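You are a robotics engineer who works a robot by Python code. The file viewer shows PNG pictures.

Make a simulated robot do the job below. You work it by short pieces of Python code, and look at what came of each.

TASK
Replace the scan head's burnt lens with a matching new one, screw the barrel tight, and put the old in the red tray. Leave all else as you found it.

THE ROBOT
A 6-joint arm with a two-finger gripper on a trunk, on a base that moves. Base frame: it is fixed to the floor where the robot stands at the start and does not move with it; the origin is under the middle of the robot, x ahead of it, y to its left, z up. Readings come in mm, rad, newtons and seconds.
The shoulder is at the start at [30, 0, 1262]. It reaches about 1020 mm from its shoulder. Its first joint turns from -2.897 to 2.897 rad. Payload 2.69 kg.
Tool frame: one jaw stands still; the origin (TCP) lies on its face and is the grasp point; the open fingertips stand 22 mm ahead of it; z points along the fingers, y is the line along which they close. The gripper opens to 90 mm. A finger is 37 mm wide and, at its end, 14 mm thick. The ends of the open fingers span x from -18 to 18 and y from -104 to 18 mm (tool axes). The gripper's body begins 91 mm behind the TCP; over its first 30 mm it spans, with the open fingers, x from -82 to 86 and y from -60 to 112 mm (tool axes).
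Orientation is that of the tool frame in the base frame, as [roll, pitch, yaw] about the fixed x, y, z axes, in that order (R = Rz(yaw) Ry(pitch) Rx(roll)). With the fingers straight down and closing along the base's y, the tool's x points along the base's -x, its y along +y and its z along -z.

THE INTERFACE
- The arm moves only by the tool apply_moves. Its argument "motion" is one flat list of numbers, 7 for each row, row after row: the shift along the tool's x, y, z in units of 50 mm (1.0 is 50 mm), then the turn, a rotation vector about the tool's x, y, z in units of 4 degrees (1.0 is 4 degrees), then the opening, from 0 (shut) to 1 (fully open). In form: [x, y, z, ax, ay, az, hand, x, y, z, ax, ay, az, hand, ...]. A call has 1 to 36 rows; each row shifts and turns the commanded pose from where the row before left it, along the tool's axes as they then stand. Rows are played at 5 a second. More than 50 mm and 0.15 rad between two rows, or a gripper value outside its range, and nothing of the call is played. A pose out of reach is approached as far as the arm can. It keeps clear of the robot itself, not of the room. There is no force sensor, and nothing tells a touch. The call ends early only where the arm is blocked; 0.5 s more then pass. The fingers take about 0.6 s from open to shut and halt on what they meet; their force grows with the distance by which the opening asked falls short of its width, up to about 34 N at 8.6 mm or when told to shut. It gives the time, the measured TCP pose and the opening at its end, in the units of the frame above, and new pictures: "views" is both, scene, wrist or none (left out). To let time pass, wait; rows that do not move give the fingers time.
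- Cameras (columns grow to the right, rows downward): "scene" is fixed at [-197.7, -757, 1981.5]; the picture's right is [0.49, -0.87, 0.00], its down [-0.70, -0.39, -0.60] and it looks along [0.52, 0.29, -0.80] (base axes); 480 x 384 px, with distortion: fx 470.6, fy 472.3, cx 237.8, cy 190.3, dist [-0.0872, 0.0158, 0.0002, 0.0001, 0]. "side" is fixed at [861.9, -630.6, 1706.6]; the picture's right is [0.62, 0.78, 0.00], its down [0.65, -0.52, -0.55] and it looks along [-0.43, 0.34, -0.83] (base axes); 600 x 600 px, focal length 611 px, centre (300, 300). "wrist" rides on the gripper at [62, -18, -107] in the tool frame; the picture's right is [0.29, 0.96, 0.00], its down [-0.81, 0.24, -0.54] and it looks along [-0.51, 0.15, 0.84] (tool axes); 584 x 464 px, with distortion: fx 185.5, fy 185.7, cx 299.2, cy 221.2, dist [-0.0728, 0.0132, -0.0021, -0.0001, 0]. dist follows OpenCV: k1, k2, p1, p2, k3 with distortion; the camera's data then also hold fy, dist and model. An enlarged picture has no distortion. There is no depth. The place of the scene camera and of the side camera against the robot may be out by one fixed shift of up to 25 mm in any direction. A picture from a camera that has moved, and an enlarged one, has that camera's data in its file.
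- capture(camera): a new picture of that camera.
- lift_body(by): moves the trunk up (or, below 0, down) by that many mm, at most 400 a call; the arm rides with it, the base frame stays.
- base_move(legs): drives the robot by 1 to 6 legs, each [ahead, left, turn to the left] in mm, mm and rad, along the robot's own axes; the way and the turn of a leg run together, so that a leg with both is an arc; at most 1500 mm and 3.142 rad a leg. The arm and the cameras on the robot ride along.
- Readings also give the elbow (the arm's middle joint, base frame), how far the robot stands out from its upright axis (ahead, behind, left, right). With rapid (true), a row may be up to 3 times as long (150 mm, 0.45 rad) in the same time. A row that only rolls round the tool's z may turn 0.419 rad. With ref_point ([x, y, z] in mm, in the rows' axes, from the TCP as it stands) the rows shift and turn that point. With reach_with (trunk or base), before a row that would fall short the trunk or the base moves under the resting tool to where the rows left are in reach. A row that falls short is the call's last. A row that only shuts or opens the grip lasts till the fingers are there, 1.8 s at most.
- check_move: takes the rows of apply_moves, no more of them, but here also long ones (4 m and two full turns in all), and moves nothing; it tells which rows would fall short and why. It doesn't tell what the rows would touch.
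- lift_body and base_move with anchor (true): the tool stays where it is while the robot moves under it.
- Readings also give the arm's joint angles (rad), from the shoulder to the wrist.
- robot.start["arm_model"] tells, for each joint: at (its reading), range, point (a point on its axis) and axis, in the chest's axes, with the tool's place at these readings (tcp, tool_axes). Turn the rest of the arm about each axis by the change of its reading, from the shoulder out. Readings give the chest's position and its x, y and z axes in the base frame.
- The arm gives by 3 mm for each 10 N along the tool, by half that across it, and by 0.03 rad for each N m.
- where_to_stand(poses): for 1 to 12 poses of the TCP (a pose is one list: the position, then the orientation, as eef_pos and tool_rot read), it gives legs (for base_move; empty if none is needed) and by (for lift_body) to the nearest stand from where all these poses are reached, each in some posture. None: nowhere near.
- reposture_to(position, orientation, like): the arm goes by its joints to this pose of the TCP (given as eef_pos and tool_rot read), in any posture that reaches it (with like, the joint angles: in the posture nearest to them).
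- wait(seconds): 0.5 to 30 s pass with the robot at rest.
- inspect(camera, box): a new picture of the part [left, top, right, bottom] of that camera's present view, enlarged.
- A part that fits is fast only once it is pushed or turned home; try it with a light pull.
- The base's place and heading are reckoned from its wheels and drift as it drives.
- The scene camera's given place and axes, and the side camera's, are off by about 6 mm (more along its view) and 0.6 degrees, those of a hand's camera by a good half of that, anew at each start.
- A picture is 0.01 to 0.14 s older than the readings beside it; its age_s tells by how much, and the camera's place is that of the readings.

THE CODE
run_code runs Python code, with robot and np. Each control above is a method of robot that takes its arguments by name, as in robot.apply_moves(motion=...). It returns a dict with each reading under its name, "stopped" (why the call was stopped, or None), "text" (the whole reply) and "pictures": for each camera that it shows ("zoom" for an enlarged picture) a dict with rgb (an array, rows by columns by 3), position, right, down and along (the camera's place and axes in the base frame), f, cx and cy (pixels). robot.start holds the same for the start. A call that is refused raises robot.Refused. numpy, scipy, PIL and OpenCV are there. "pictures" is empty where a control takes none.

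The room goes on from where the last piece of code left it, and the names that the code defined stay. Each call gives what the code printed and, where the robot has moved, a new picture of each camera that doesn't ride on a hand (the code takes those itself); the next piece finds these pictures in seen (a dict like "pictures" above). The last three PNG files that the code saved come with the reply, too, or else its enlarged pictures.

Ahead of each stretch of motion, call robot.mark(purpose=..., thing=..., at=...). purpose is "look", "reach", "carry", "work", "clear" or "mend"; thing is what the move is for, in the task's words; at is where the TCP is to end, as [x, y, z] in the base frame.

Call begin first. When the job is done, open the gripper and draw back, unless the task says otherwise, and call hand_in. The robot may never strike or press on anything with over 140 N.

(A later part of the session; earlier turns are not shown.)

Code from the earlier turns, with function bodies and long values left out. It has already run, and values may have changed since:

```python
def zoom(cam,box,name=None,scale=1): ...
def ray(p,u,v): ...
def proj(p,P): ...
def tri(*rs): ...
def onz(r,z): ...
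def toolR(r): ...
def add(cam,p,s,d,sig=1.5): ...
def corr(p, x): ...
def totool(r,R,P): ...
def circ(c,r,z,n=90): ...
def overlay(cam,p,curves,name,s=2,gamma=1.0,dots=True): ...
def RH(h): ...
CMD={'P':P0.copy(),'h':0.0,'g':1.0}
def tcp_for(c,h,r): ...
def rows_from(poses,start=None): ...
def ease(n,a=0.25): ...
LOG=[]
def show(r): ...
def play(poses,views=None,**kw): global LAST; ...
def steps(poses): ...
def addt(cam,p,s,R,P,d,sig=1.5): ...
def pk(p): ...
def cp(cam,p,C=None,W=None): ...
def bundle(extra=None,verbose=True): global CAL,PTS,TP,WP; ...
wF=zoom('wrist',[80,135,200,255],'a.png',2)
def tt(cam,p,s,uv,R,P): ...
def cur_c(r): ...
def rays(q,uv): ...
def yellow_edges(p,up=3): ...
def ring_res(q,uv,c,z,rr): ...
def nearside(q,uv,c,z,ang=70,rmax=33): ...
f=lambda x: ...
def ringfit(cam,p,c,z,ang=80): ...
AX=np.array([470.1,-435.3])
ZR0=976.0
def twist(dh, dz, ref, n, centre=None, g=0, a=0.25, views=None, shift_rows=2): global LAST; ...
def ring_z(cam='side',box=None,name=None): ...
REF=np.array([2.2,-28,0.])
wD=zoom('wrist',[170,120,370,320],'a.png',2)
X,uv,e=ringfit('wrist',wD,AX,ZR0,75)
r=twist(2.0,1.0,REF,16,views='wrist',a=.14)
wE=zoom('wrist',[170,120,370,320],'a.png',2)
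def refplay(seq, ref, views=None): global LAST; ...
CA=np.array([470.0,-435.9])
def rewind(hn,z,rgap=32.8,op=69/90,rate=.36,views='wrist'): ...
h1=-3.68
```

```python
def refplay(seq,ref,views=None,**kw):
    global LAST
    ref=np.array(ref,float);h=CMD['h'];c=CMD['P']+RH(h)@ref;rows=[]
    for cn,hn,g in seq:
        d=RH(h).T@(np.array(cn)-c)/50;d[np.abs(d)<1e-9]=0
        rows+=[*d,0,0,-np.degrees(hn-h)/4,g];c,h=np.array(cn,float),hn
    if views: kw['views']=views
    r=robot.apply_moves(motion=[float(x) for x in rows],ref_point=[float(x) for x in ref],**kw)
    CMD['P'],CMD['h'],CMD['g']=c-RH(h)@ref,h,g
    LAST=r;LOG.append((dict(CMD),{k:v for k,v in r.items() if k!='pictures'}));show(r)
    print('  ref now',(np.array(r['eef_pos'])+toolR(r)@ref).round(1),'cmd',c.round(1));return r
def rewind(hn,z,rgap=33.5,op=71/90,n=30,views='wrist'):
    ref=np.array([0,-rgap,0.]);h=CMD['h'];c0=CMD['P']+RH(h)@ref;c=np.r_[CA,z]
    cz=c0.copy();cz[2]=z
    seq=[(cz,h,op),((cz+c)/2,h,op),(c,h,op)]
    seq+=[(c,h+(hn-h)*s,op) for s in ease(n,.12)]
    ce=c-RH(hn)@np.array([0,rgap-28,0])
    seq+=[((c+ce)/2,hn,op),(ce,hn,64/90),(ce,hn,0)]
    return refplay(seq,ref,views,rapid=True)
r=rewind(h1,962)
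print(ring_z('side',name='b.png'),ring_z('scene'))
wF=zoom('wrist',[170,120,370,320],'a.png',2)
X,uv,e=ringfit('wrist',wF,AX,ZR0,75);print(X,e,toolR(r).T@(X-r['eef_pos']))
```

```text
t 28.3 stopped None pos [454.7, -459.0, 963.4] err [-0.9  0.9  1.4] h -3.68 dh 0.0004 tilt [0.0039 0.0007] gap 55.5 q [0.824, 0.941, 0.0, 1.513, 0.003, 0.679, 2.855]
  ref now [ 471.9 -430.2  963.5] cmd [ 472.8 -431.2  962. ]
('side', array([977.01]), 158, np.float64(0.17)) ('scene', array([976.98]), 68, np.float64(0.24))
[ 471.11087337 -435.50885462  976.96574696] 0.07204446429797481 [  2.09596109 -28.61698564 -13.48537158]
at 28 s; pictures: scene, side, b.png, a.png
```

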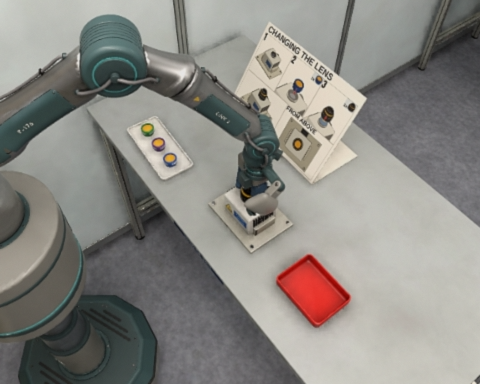

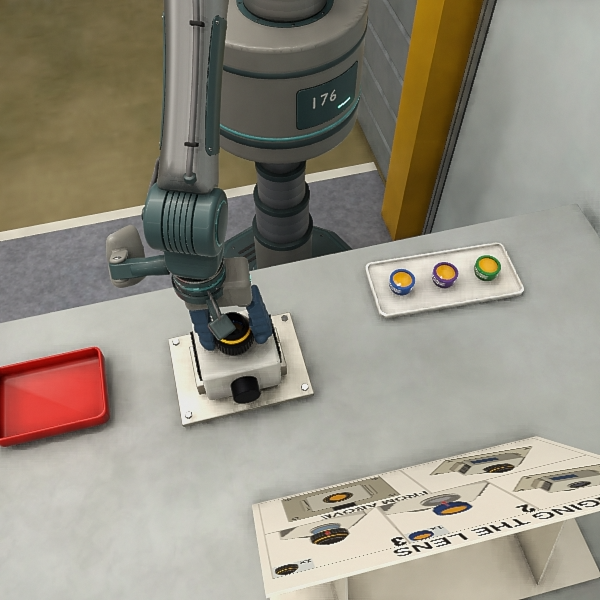

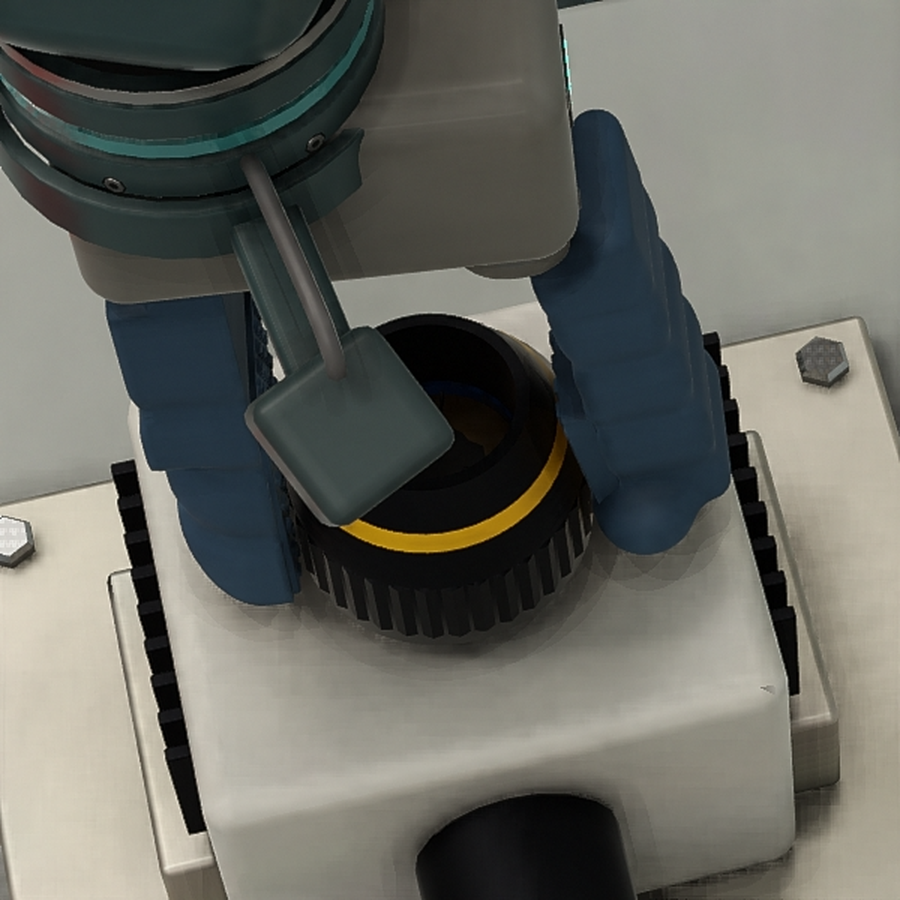

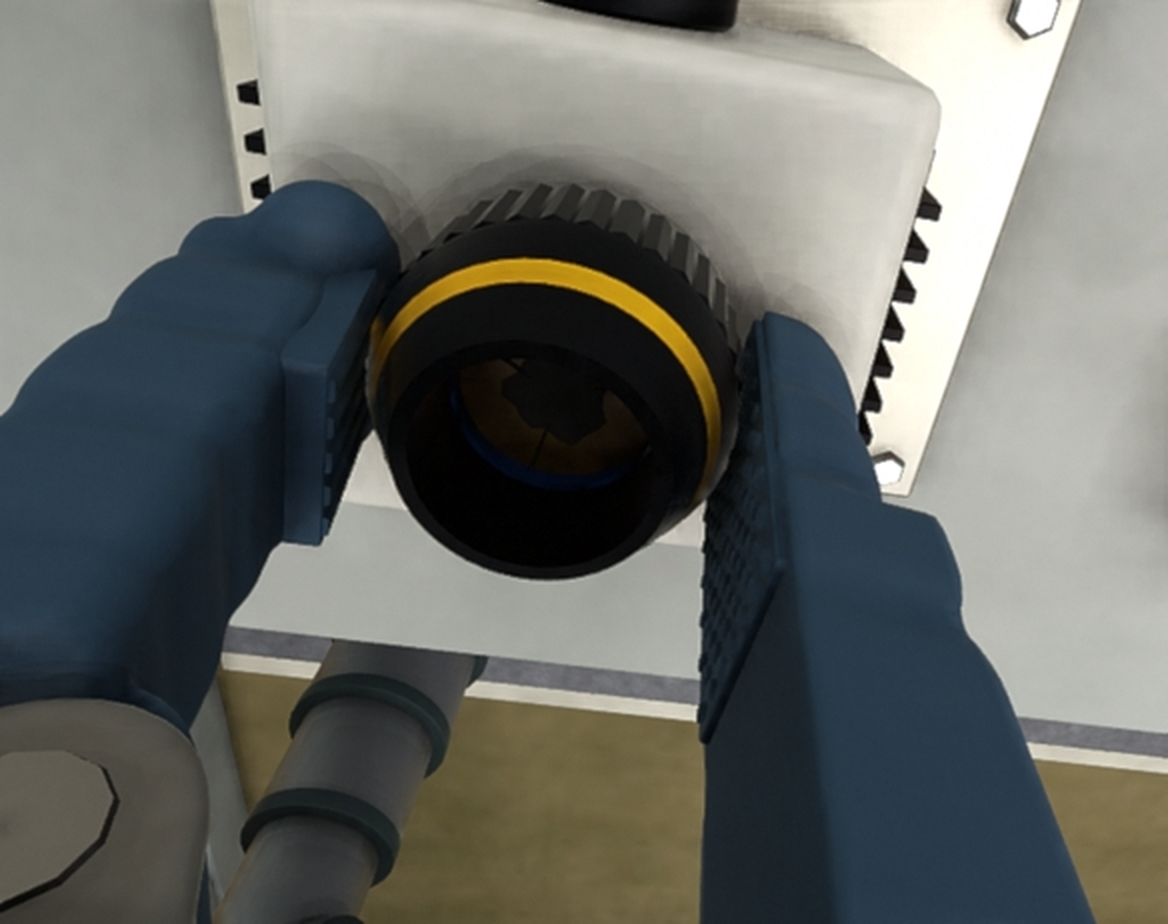

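```python
REF=np.array([1.1,-28.1,0.])
def turn(dh,zend,n,zrows=4,centre=None,a=.14,views='wrist',**kw):
    h=CMD['h'];c0=CMD['P']+RH(h)@REF;c1=np.r_[CA if centre is None else centre,zend]
    seq=[(c0+(c1-c0)*min(1,(i+1)/zrows),h+dh*s,0) for i,s in enumerate(ease(n,a))]
    return refplay(seq,REF,views,**kw)
robot.mark(purpose='work',thing='barrel',at=[float(x) for x in np.r_[AX,967]-RH(CMD['h']+2.0)@REF])
r=turn(2.0,967.5,16,zrows=6)
print(ring_z('side',name='b.png'),ring_z('scene'))
wF=zoom('wrist',[170,120,370,320],'a.png',2)
```

```text
t 32.0 stopped None pos [496.7, -439.9, 964.7] err [-1.1  0.2 -2.8] h -1.68 dh 0.0074 tilt [ 0.0013 -0.0031] gap 55.5 q [0.754, 0.965, 0.0, 1.45, -0.002, 0.716, 0.92]
  ref now [ 468.9 -436.   964.7] cmd [ 470.  -435.9  967.5]
('side', array([977.06]), 83, np.float64(0.22)) ('scene', array([976.89]), 71, np.float64(0.25))
at 32 s; pictures: scene, side, b.png, a.png
```

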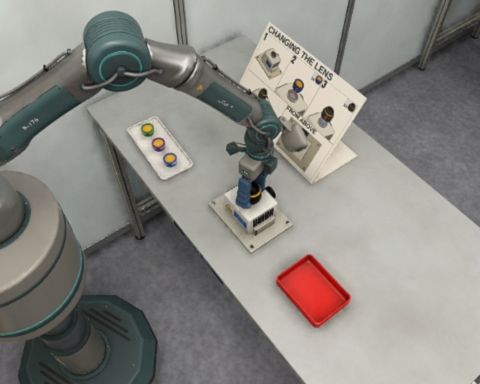

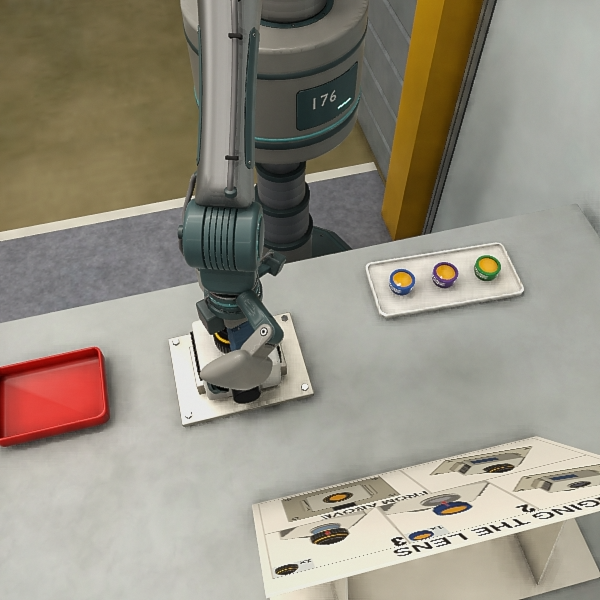

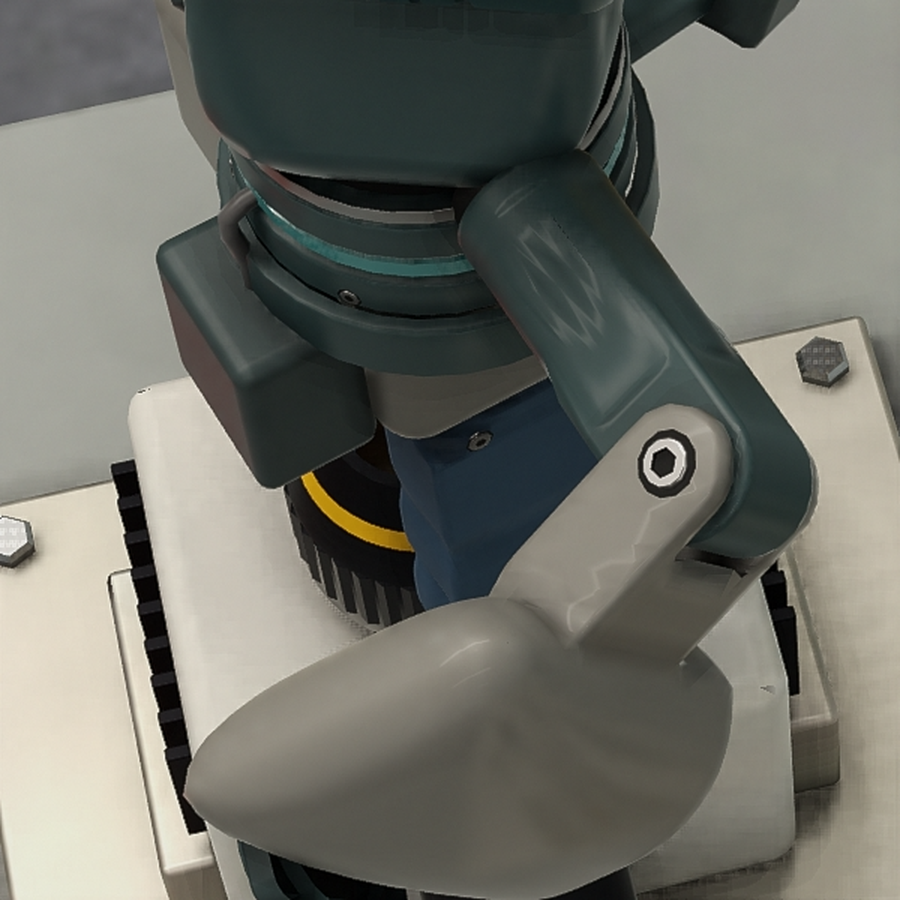

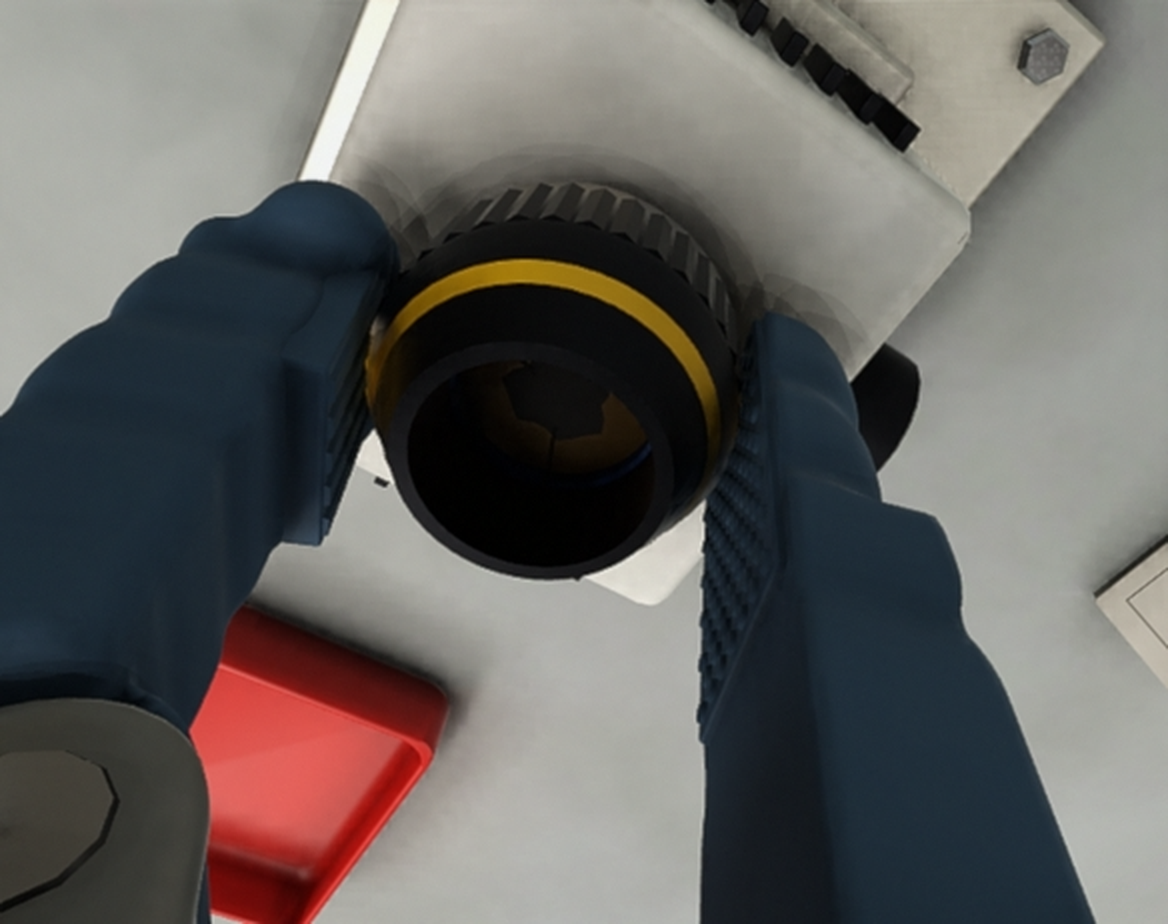

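```python
robot.mark(purpose='work',thing='barrel',at=[float(x) for x in np.r_[AX,968]-RH(CMD['h']+1.9)@REF])
r=turn(1.9,968.3,15,zrows=15)
print(ring_z('side',name='b.png'),ring_z('scene'))
wF=zoom('wrist',[170,120,370,320],'a.png',2)
```

```text
t 35.3 stopped None pos [465.0, -408.3, 965.8] err [ 0.1 -0.1 -2.5] h 0.22 dh -0.0044 tilt [0.0025 0.0073] gap 55.5 q [0.756, 0.885, 0.0, 1.63, 0.012, 0.621, -0.981]
  ref now [ 469.9 -436.   965.6] cmd [ 470.  -435.9  968.3]
('side', array([977.7]), 162, np.float64(0.14)) ('scene', array([977.39]), 94, np.float64(0.2))
at 35 s; pictures: scene, side, b.png, a.png
```

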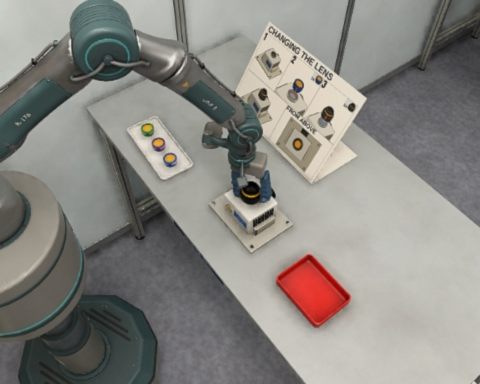

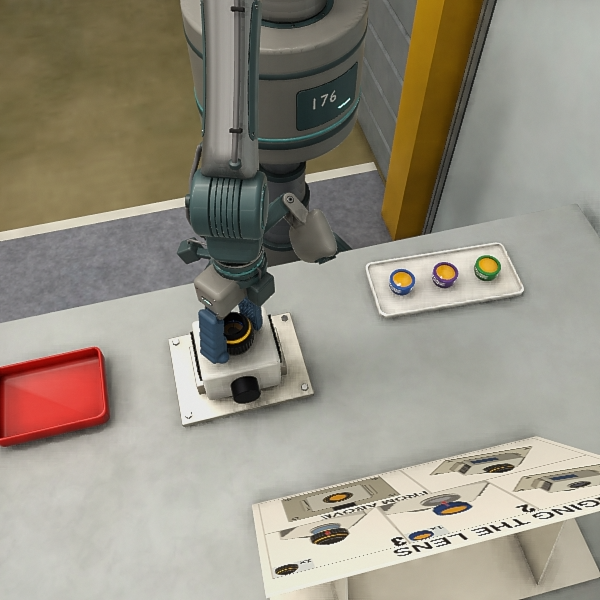

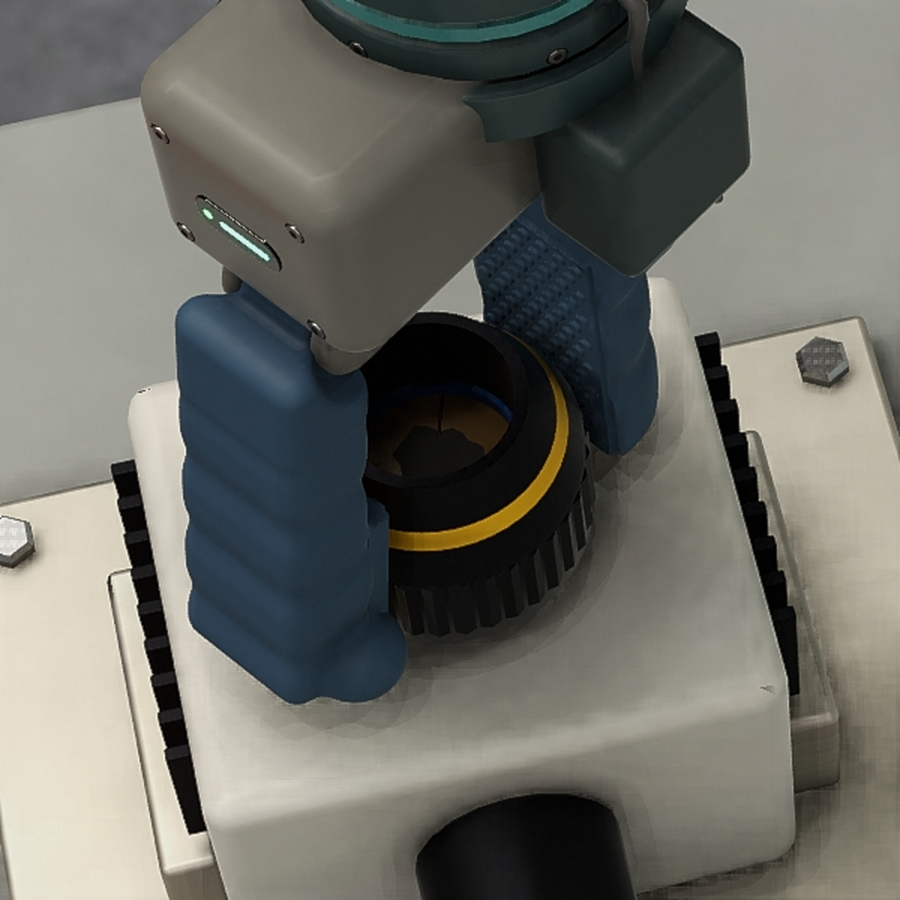

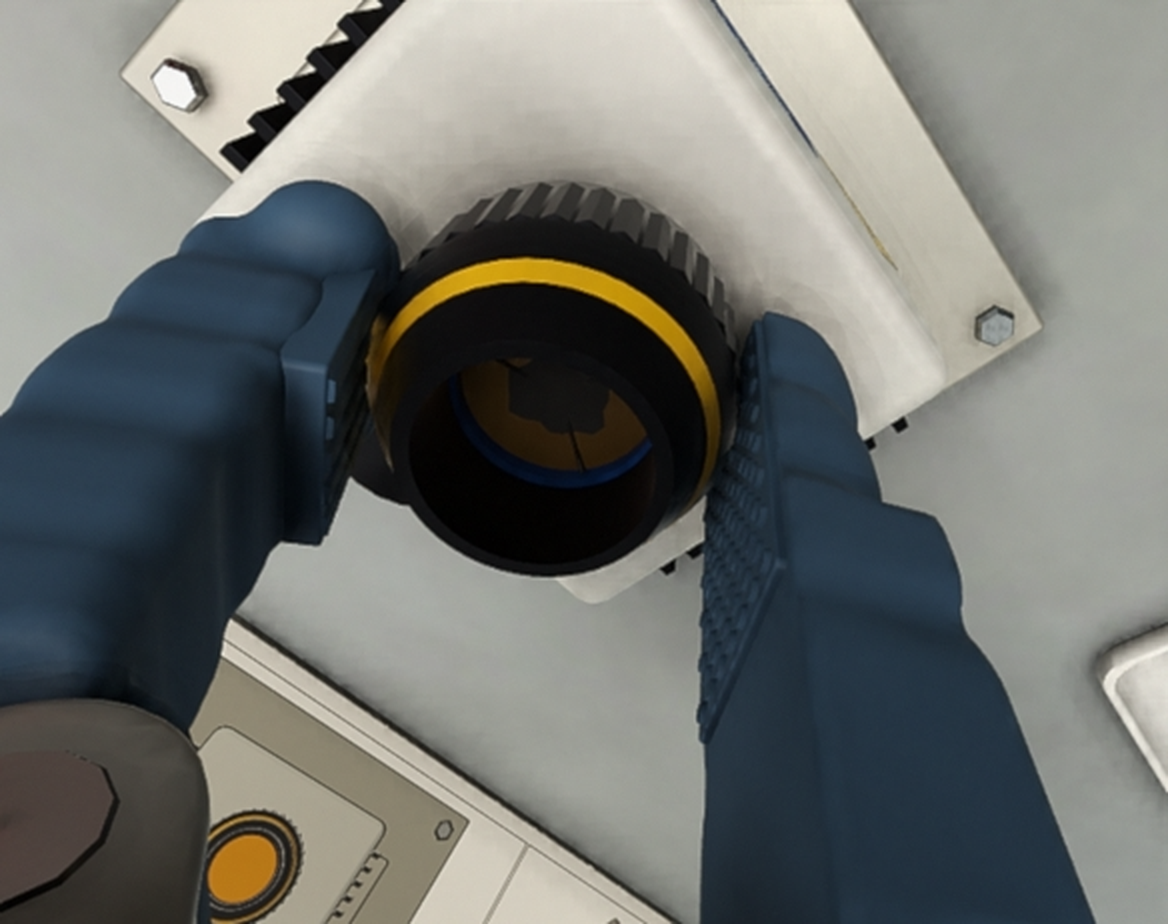

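```python
robot.mark(purpose='work',thing='barrel',at=[float(x) for x in np.r_[AX,969]-RH(CMD['h']+1.9)@REF])
r=turn(1.9,969.5,15,zrows=15)
print(ring_z('side',name='b.png'),ring_z('scene'))
wF=zoom('wrist',[170,120,370,320],'a.png',2)
```

```text
t 38.6 stopped None pos [444.9, -448.3, 966.5] err [-0.6  1.3 -3. ] h 2.12 dh -0.0124 tilt [-0.006   0.0011] gap 55.2 q [0.824, 0.909, 0.0, 1.573, -0.007, 0.656, -2.923]
  ref now [ 469.6 -434.9  966.4] cmd [ 470.  -435.9  969.5]
('side', array([977.82]), 173, np.float64(0.18)) ('scene', None)
at 39 s; pictures: scene, side, b.png, a.png
```

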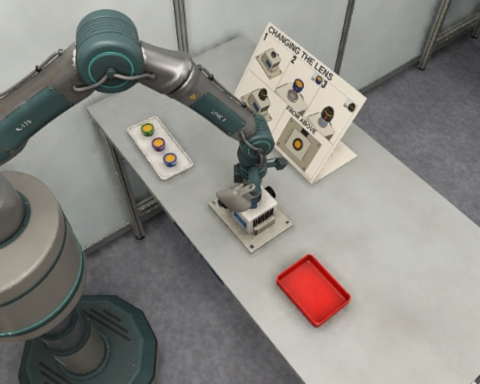

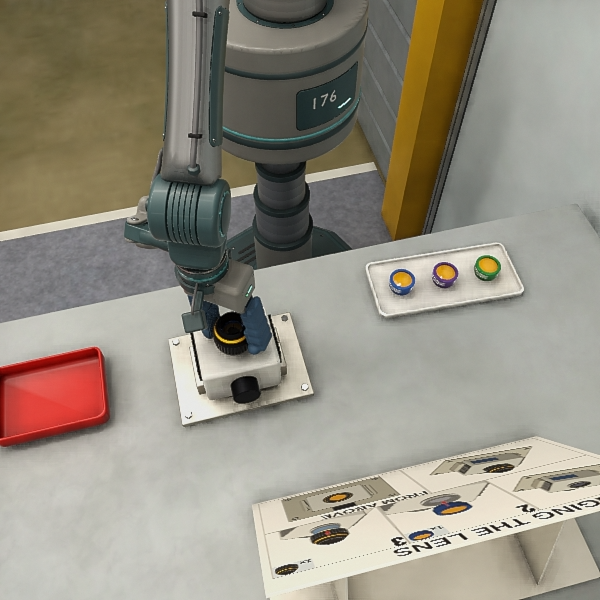

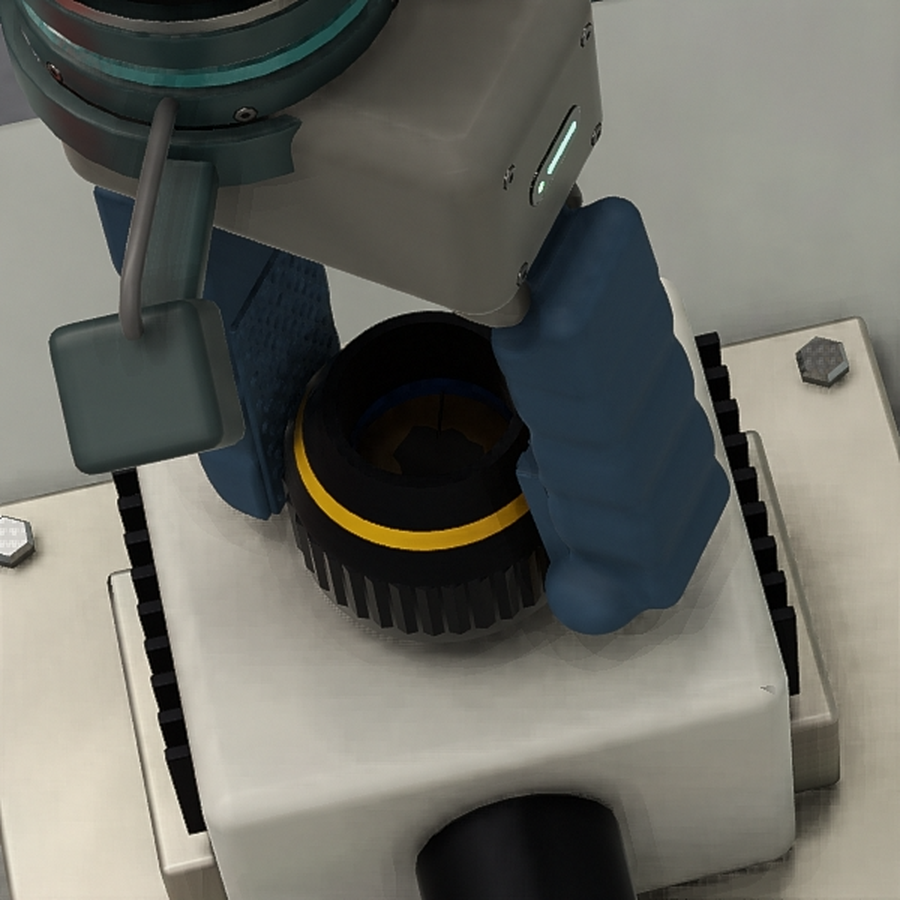

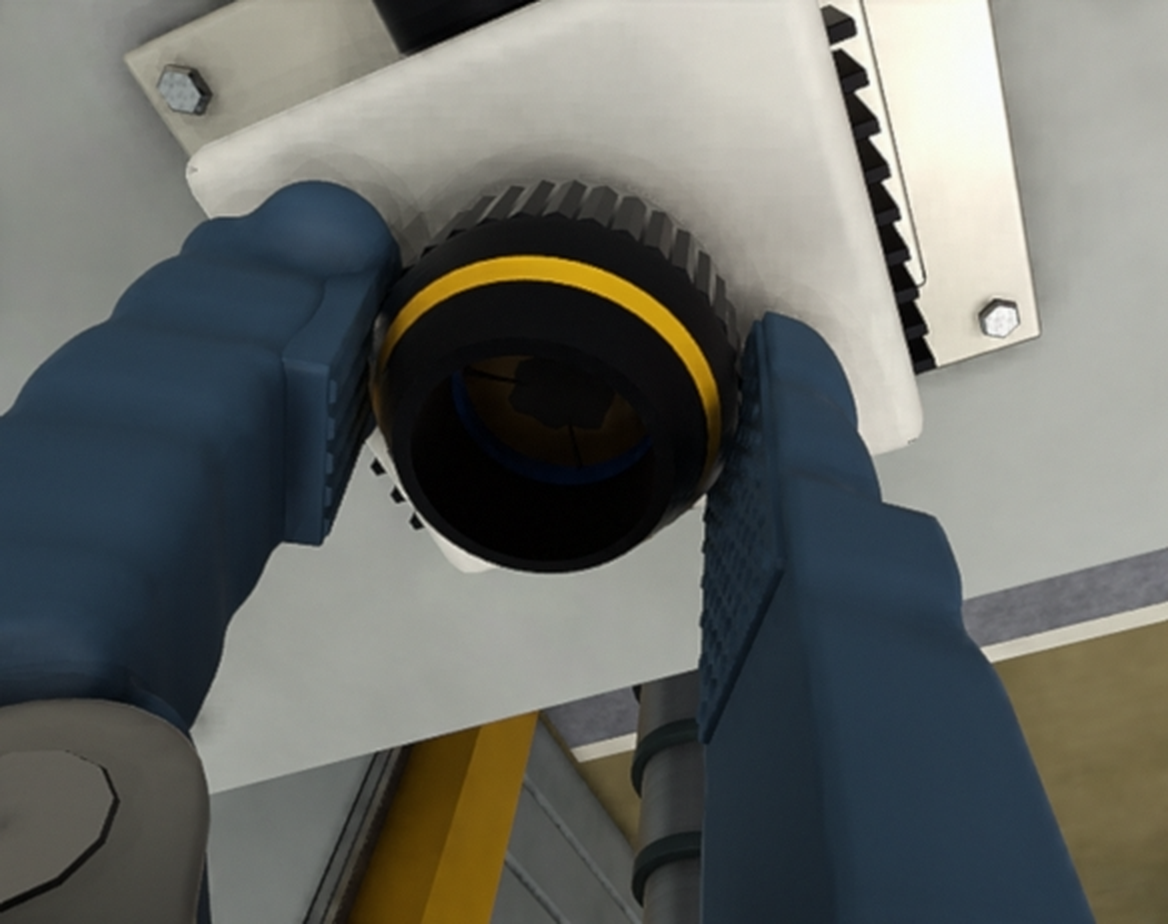

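```python
robot.mark(purpose='reach',thing='barrel',at=[float(x) for x in tcp_for([*CA,962.5],h1,28)])
r=rewind(h1,962.5)
print(ring_z('side'),ring_z('scene'))
wF=zoom('wrist',[170,120,370,320],'a.png',2)
X,uv,e=ringfit('wrist',wF,AX,ZR0,75);print(X,e,toolR(r).T@(X-r['eef_pos']))
if r['stopped'] is None and 54<r['finger_gap']<57:
    robot.mark(purpose='work',thing='barrel',at=[float(x) for x in np.r_[AX,968]-RH(CMD['h']+2.0)@REF])
    r=turn(2.0,968,16,zrows=6)
    print(ring_z('side',name='b.png'),ring_z('scene'))
    wF=zoom('wrist',[170,120,370,320],'c.png',2)
```

```text
t 46.3 stopped None pos [454.7, -458.3, 964.6] err [-0.9  1.6  2.1] h -3.68 dh 0.0024 tilt [-0.0026  0.0034] gap 55.2 q [0.824, 0.944, 0.0, 1.504, 0.0, 0.693, 2.857]
  ref now [ 471.8 -429.5  964.7] cmd [ 472.8 -431.2  962.5]
('side', array([977.91]), 148, np.float64(0.16)) ('scene', array([977.88]), 67, np.float64(0.23))
[ 470.68785715 -435.12410925  978.17022654] 0.07052946001638885 [  1.85544597 -28.11227029 -13.533001  ]
t 49.8 stopped None pos [496.4, -439.8, 964.7] err [-1.4  0.3 -3.3] h -1.68 dh 0.0054 tilt [-0.0008 -0.0019] gap 55.2 q [0.754, 0.965, 0.0, 1.449, -0.003, 0.721, 0.923]
  ref now [ 468.6 -435.8  964.7] cmd [ 470.  -435.9  968. ]
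('side', array([977.97]), 84, np.float64(0.22)) ('scene', array([977.77]), 69, np.float64(0.25))
at 50 s; pictures: scene, side, a.png, b.png, c.png
```

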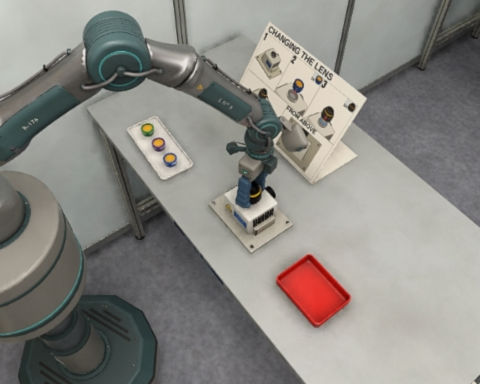

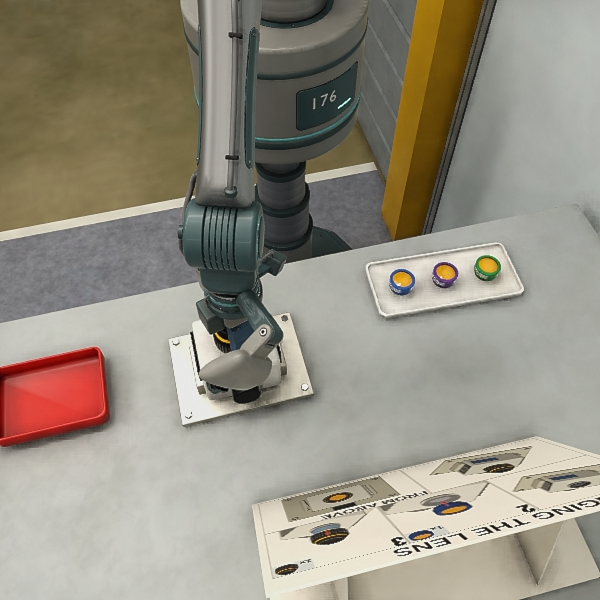

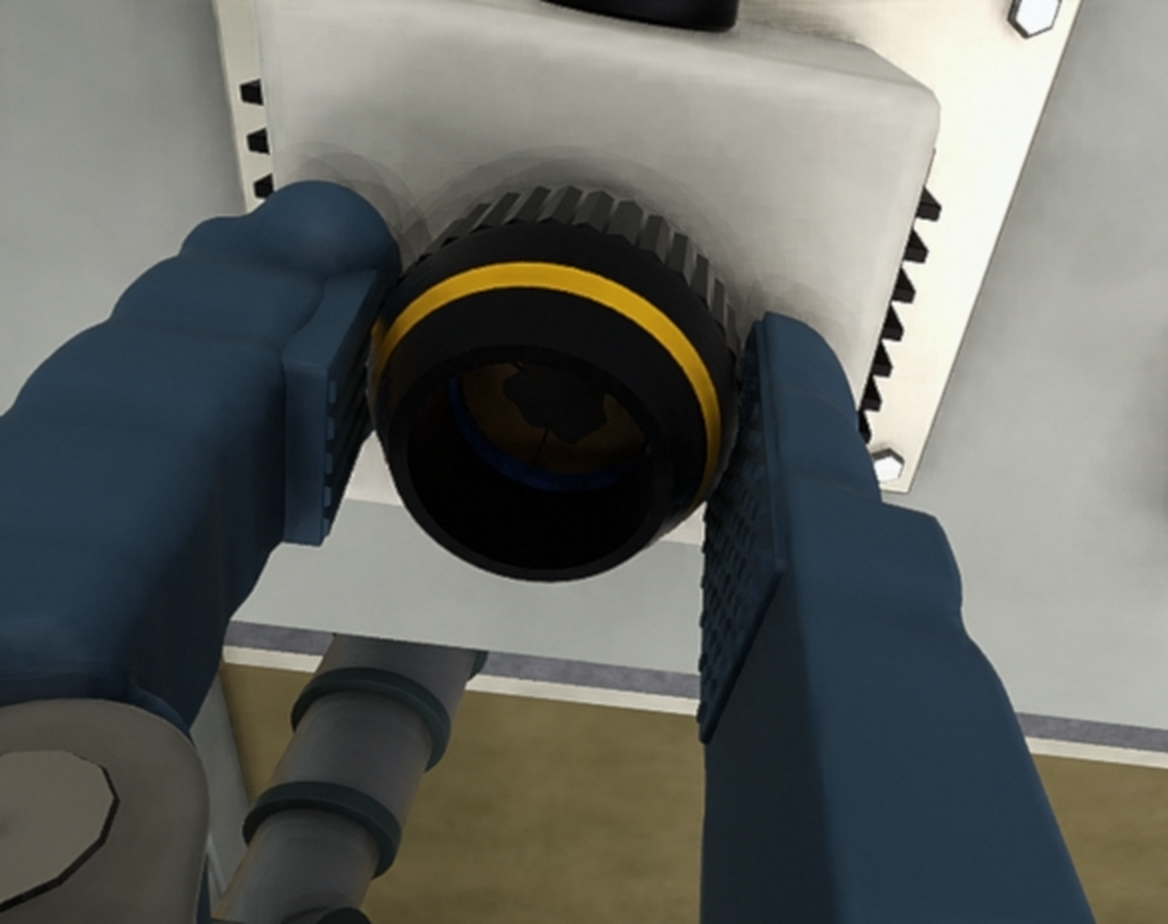

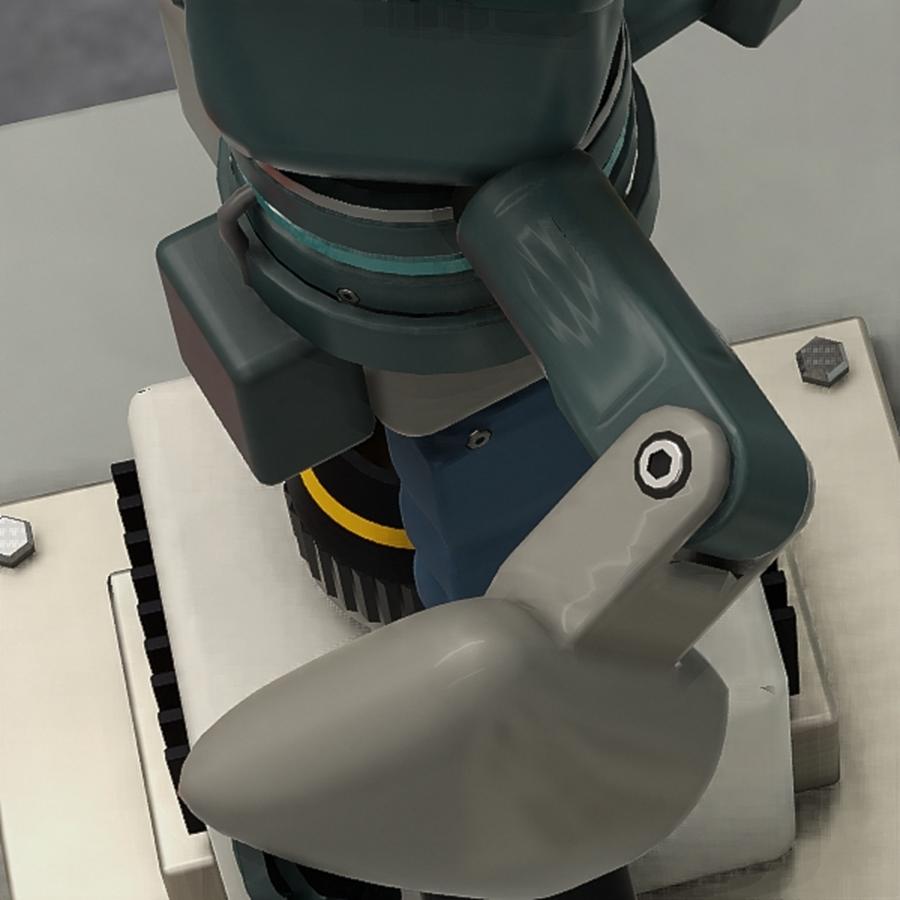

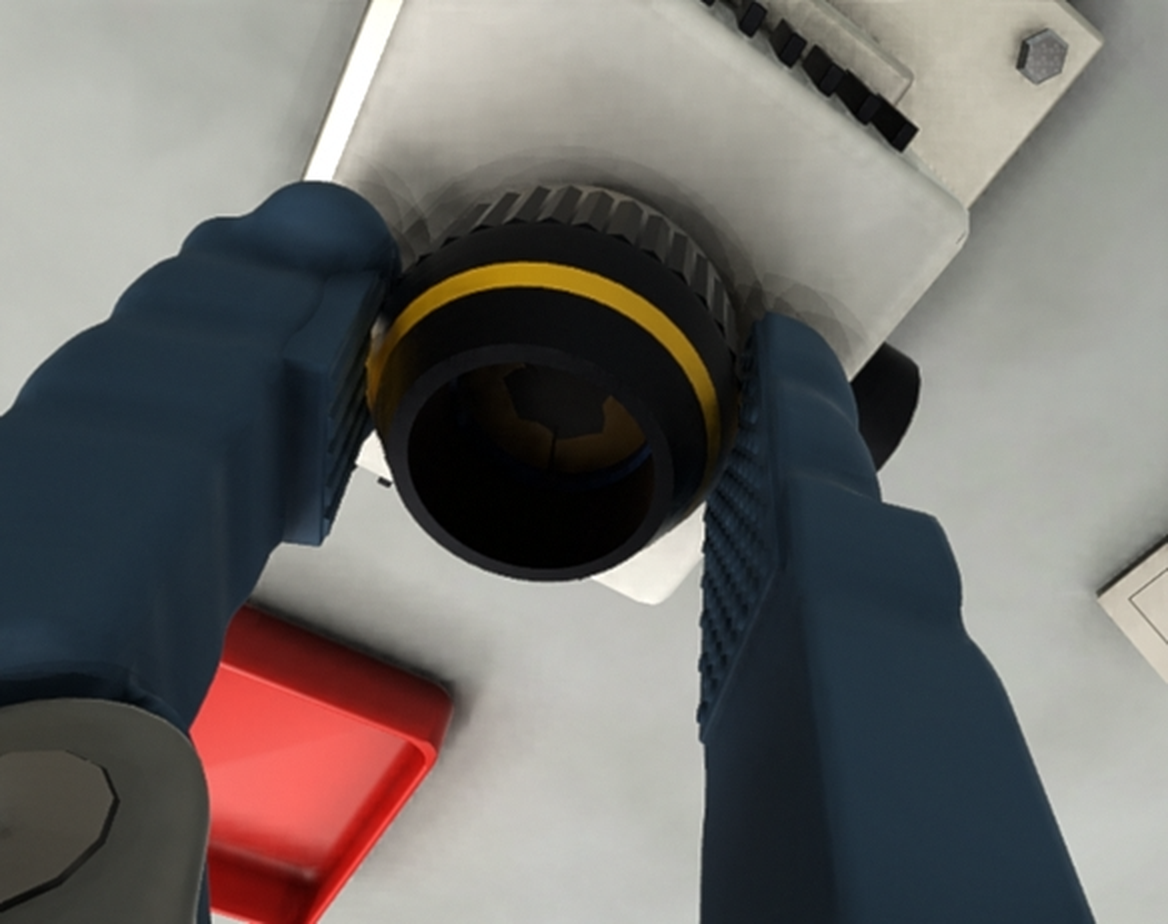

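```python
TOT=13.5
for k in range(2):
    robot.mark(purpose='work',thing='barrel',at=[float(x) for x in np.r_[AX,969]-RH(CMD['h']+1.9)@REF])
    r=turn(1.9,968.8+.6*k,15,zrows=15);TOT+=1.9
    rz=ring_z('side',name='b.png');print(TOT,rz,ring_z('scene'))
    if r['stopped'] or r['eef_pos'][2]-CMD['P'][2]>-1.3 or rz[1][0]>979.8: break
wF=zoom('wrist',[170,120,370,320],'c.png',2)
```

```text
t 53.1 stopped None pos [465.2, -408.3, 967.6] err [ 0.3 -0.1 -1.2] h 0.22 dh -0.0044 tilt [-0.0018  0.0084] gap 55.2 q [0.756, 0.885, 0.0, 1.627, 0.007, 0.63, -0.979]
  ref now [ 470.1 -436.   967.4] cmd [ 470.  -435.9  968.8]
15.4 ('side', array([978.63]), 163, np.float64(0.13)) ('scene', array([978.35]), 94, np.float64(0.18))
at 53 s; pictures: scene, side, b.png, c.png
```

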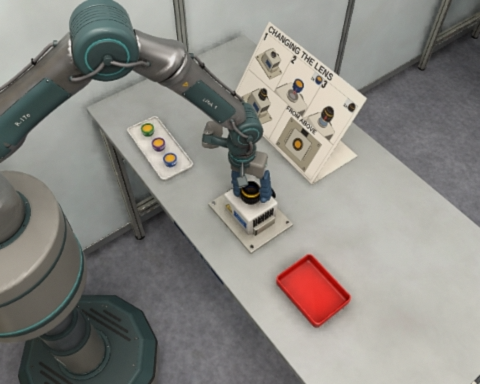

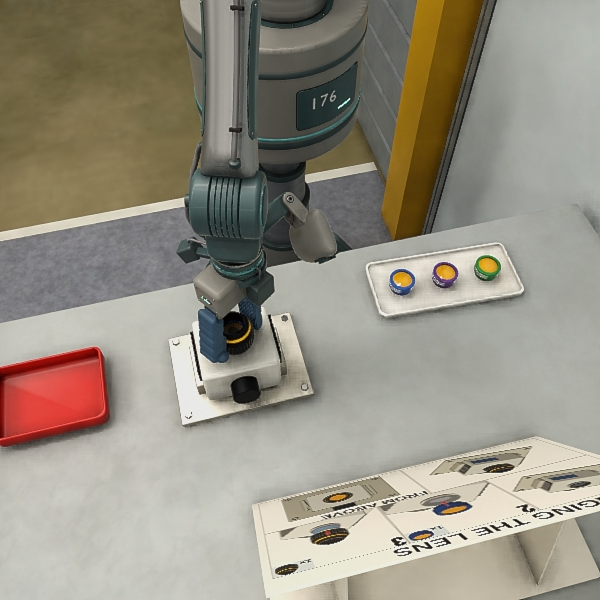

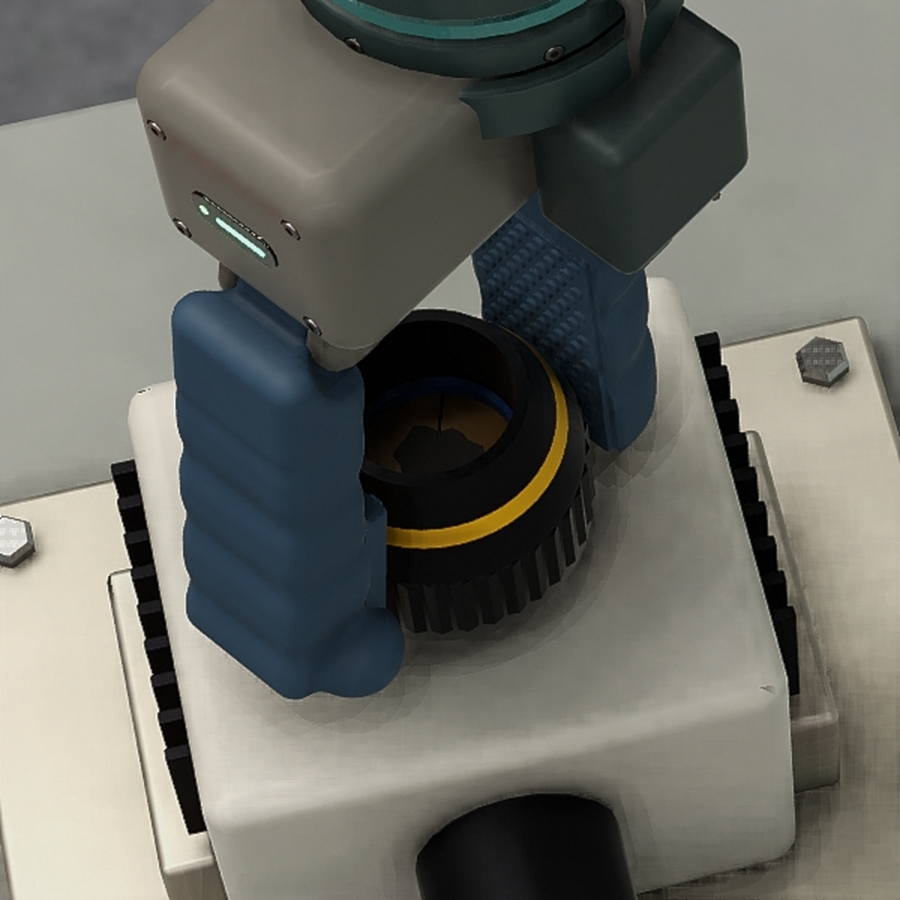

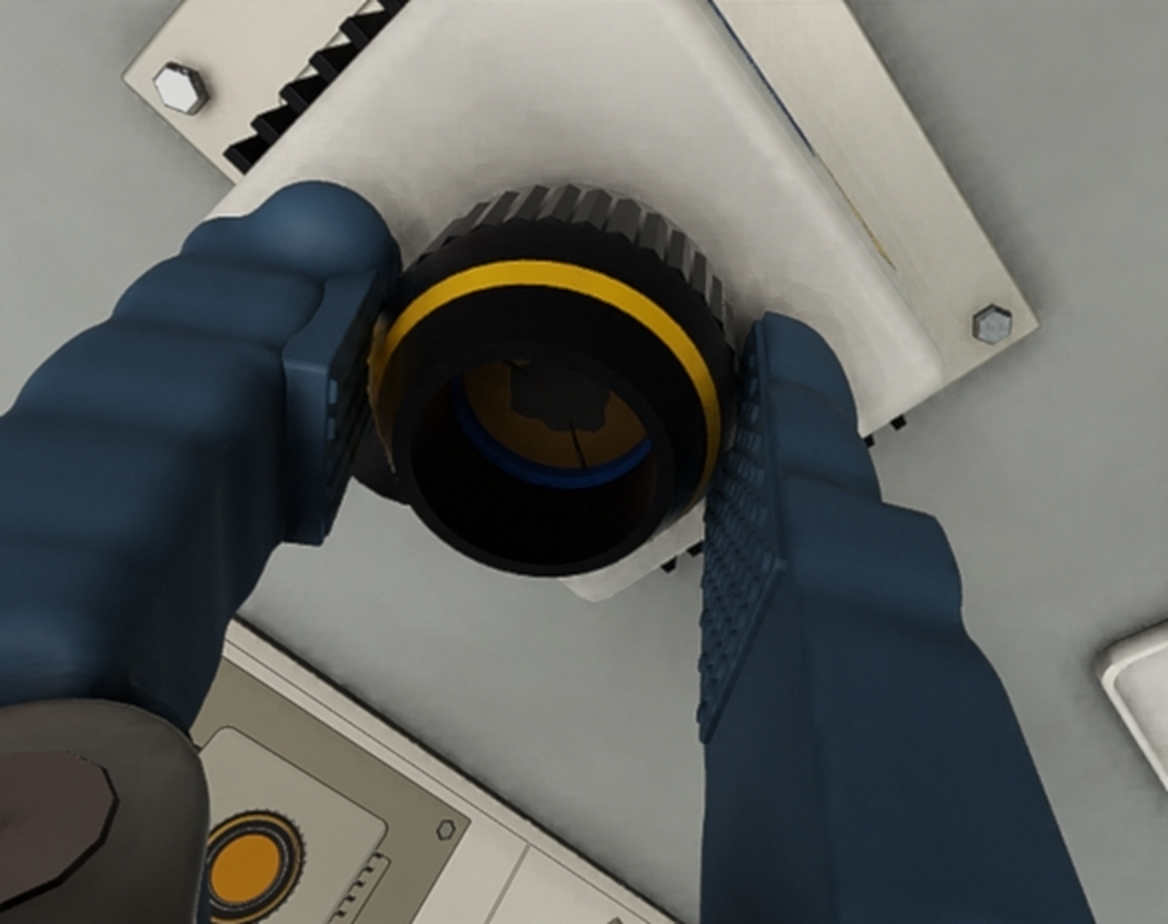

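```python
robot.mark(purpose='work',thing='barrel',at=[float(x) for x in np.r_[AX,970]-RH(CMD['h']+1.9)@REF])
r=turn(1.9,970,15,zrows=15);TOT+=1.9
rz=ring_z('side',name='b.png');print(TOT,rz,ring_z('scene'))
wF=zoom('wrist',[170,120,370,320],'c.png',2)
```

```text
t 56.5 stopped None pos [444.4, -448.1, 967.7] err [-1.1  1.5 -2.3] h 2.12 dh -0.0104 tilt [-0.0069  0.0006] gap 54.8 q [0.822, 0.908, 0.0, 1.573, -0.007, 0.66, -2.927]
  ref now [ 469.1 -434.6  967.5] cmd [ 470.  -435.9  970. ]
17.3 ('side', array([978.78]), 175, np.float64(0.16)) ('scene', None)
at 57 s; pictures: scene, side, b.png, c.png
```

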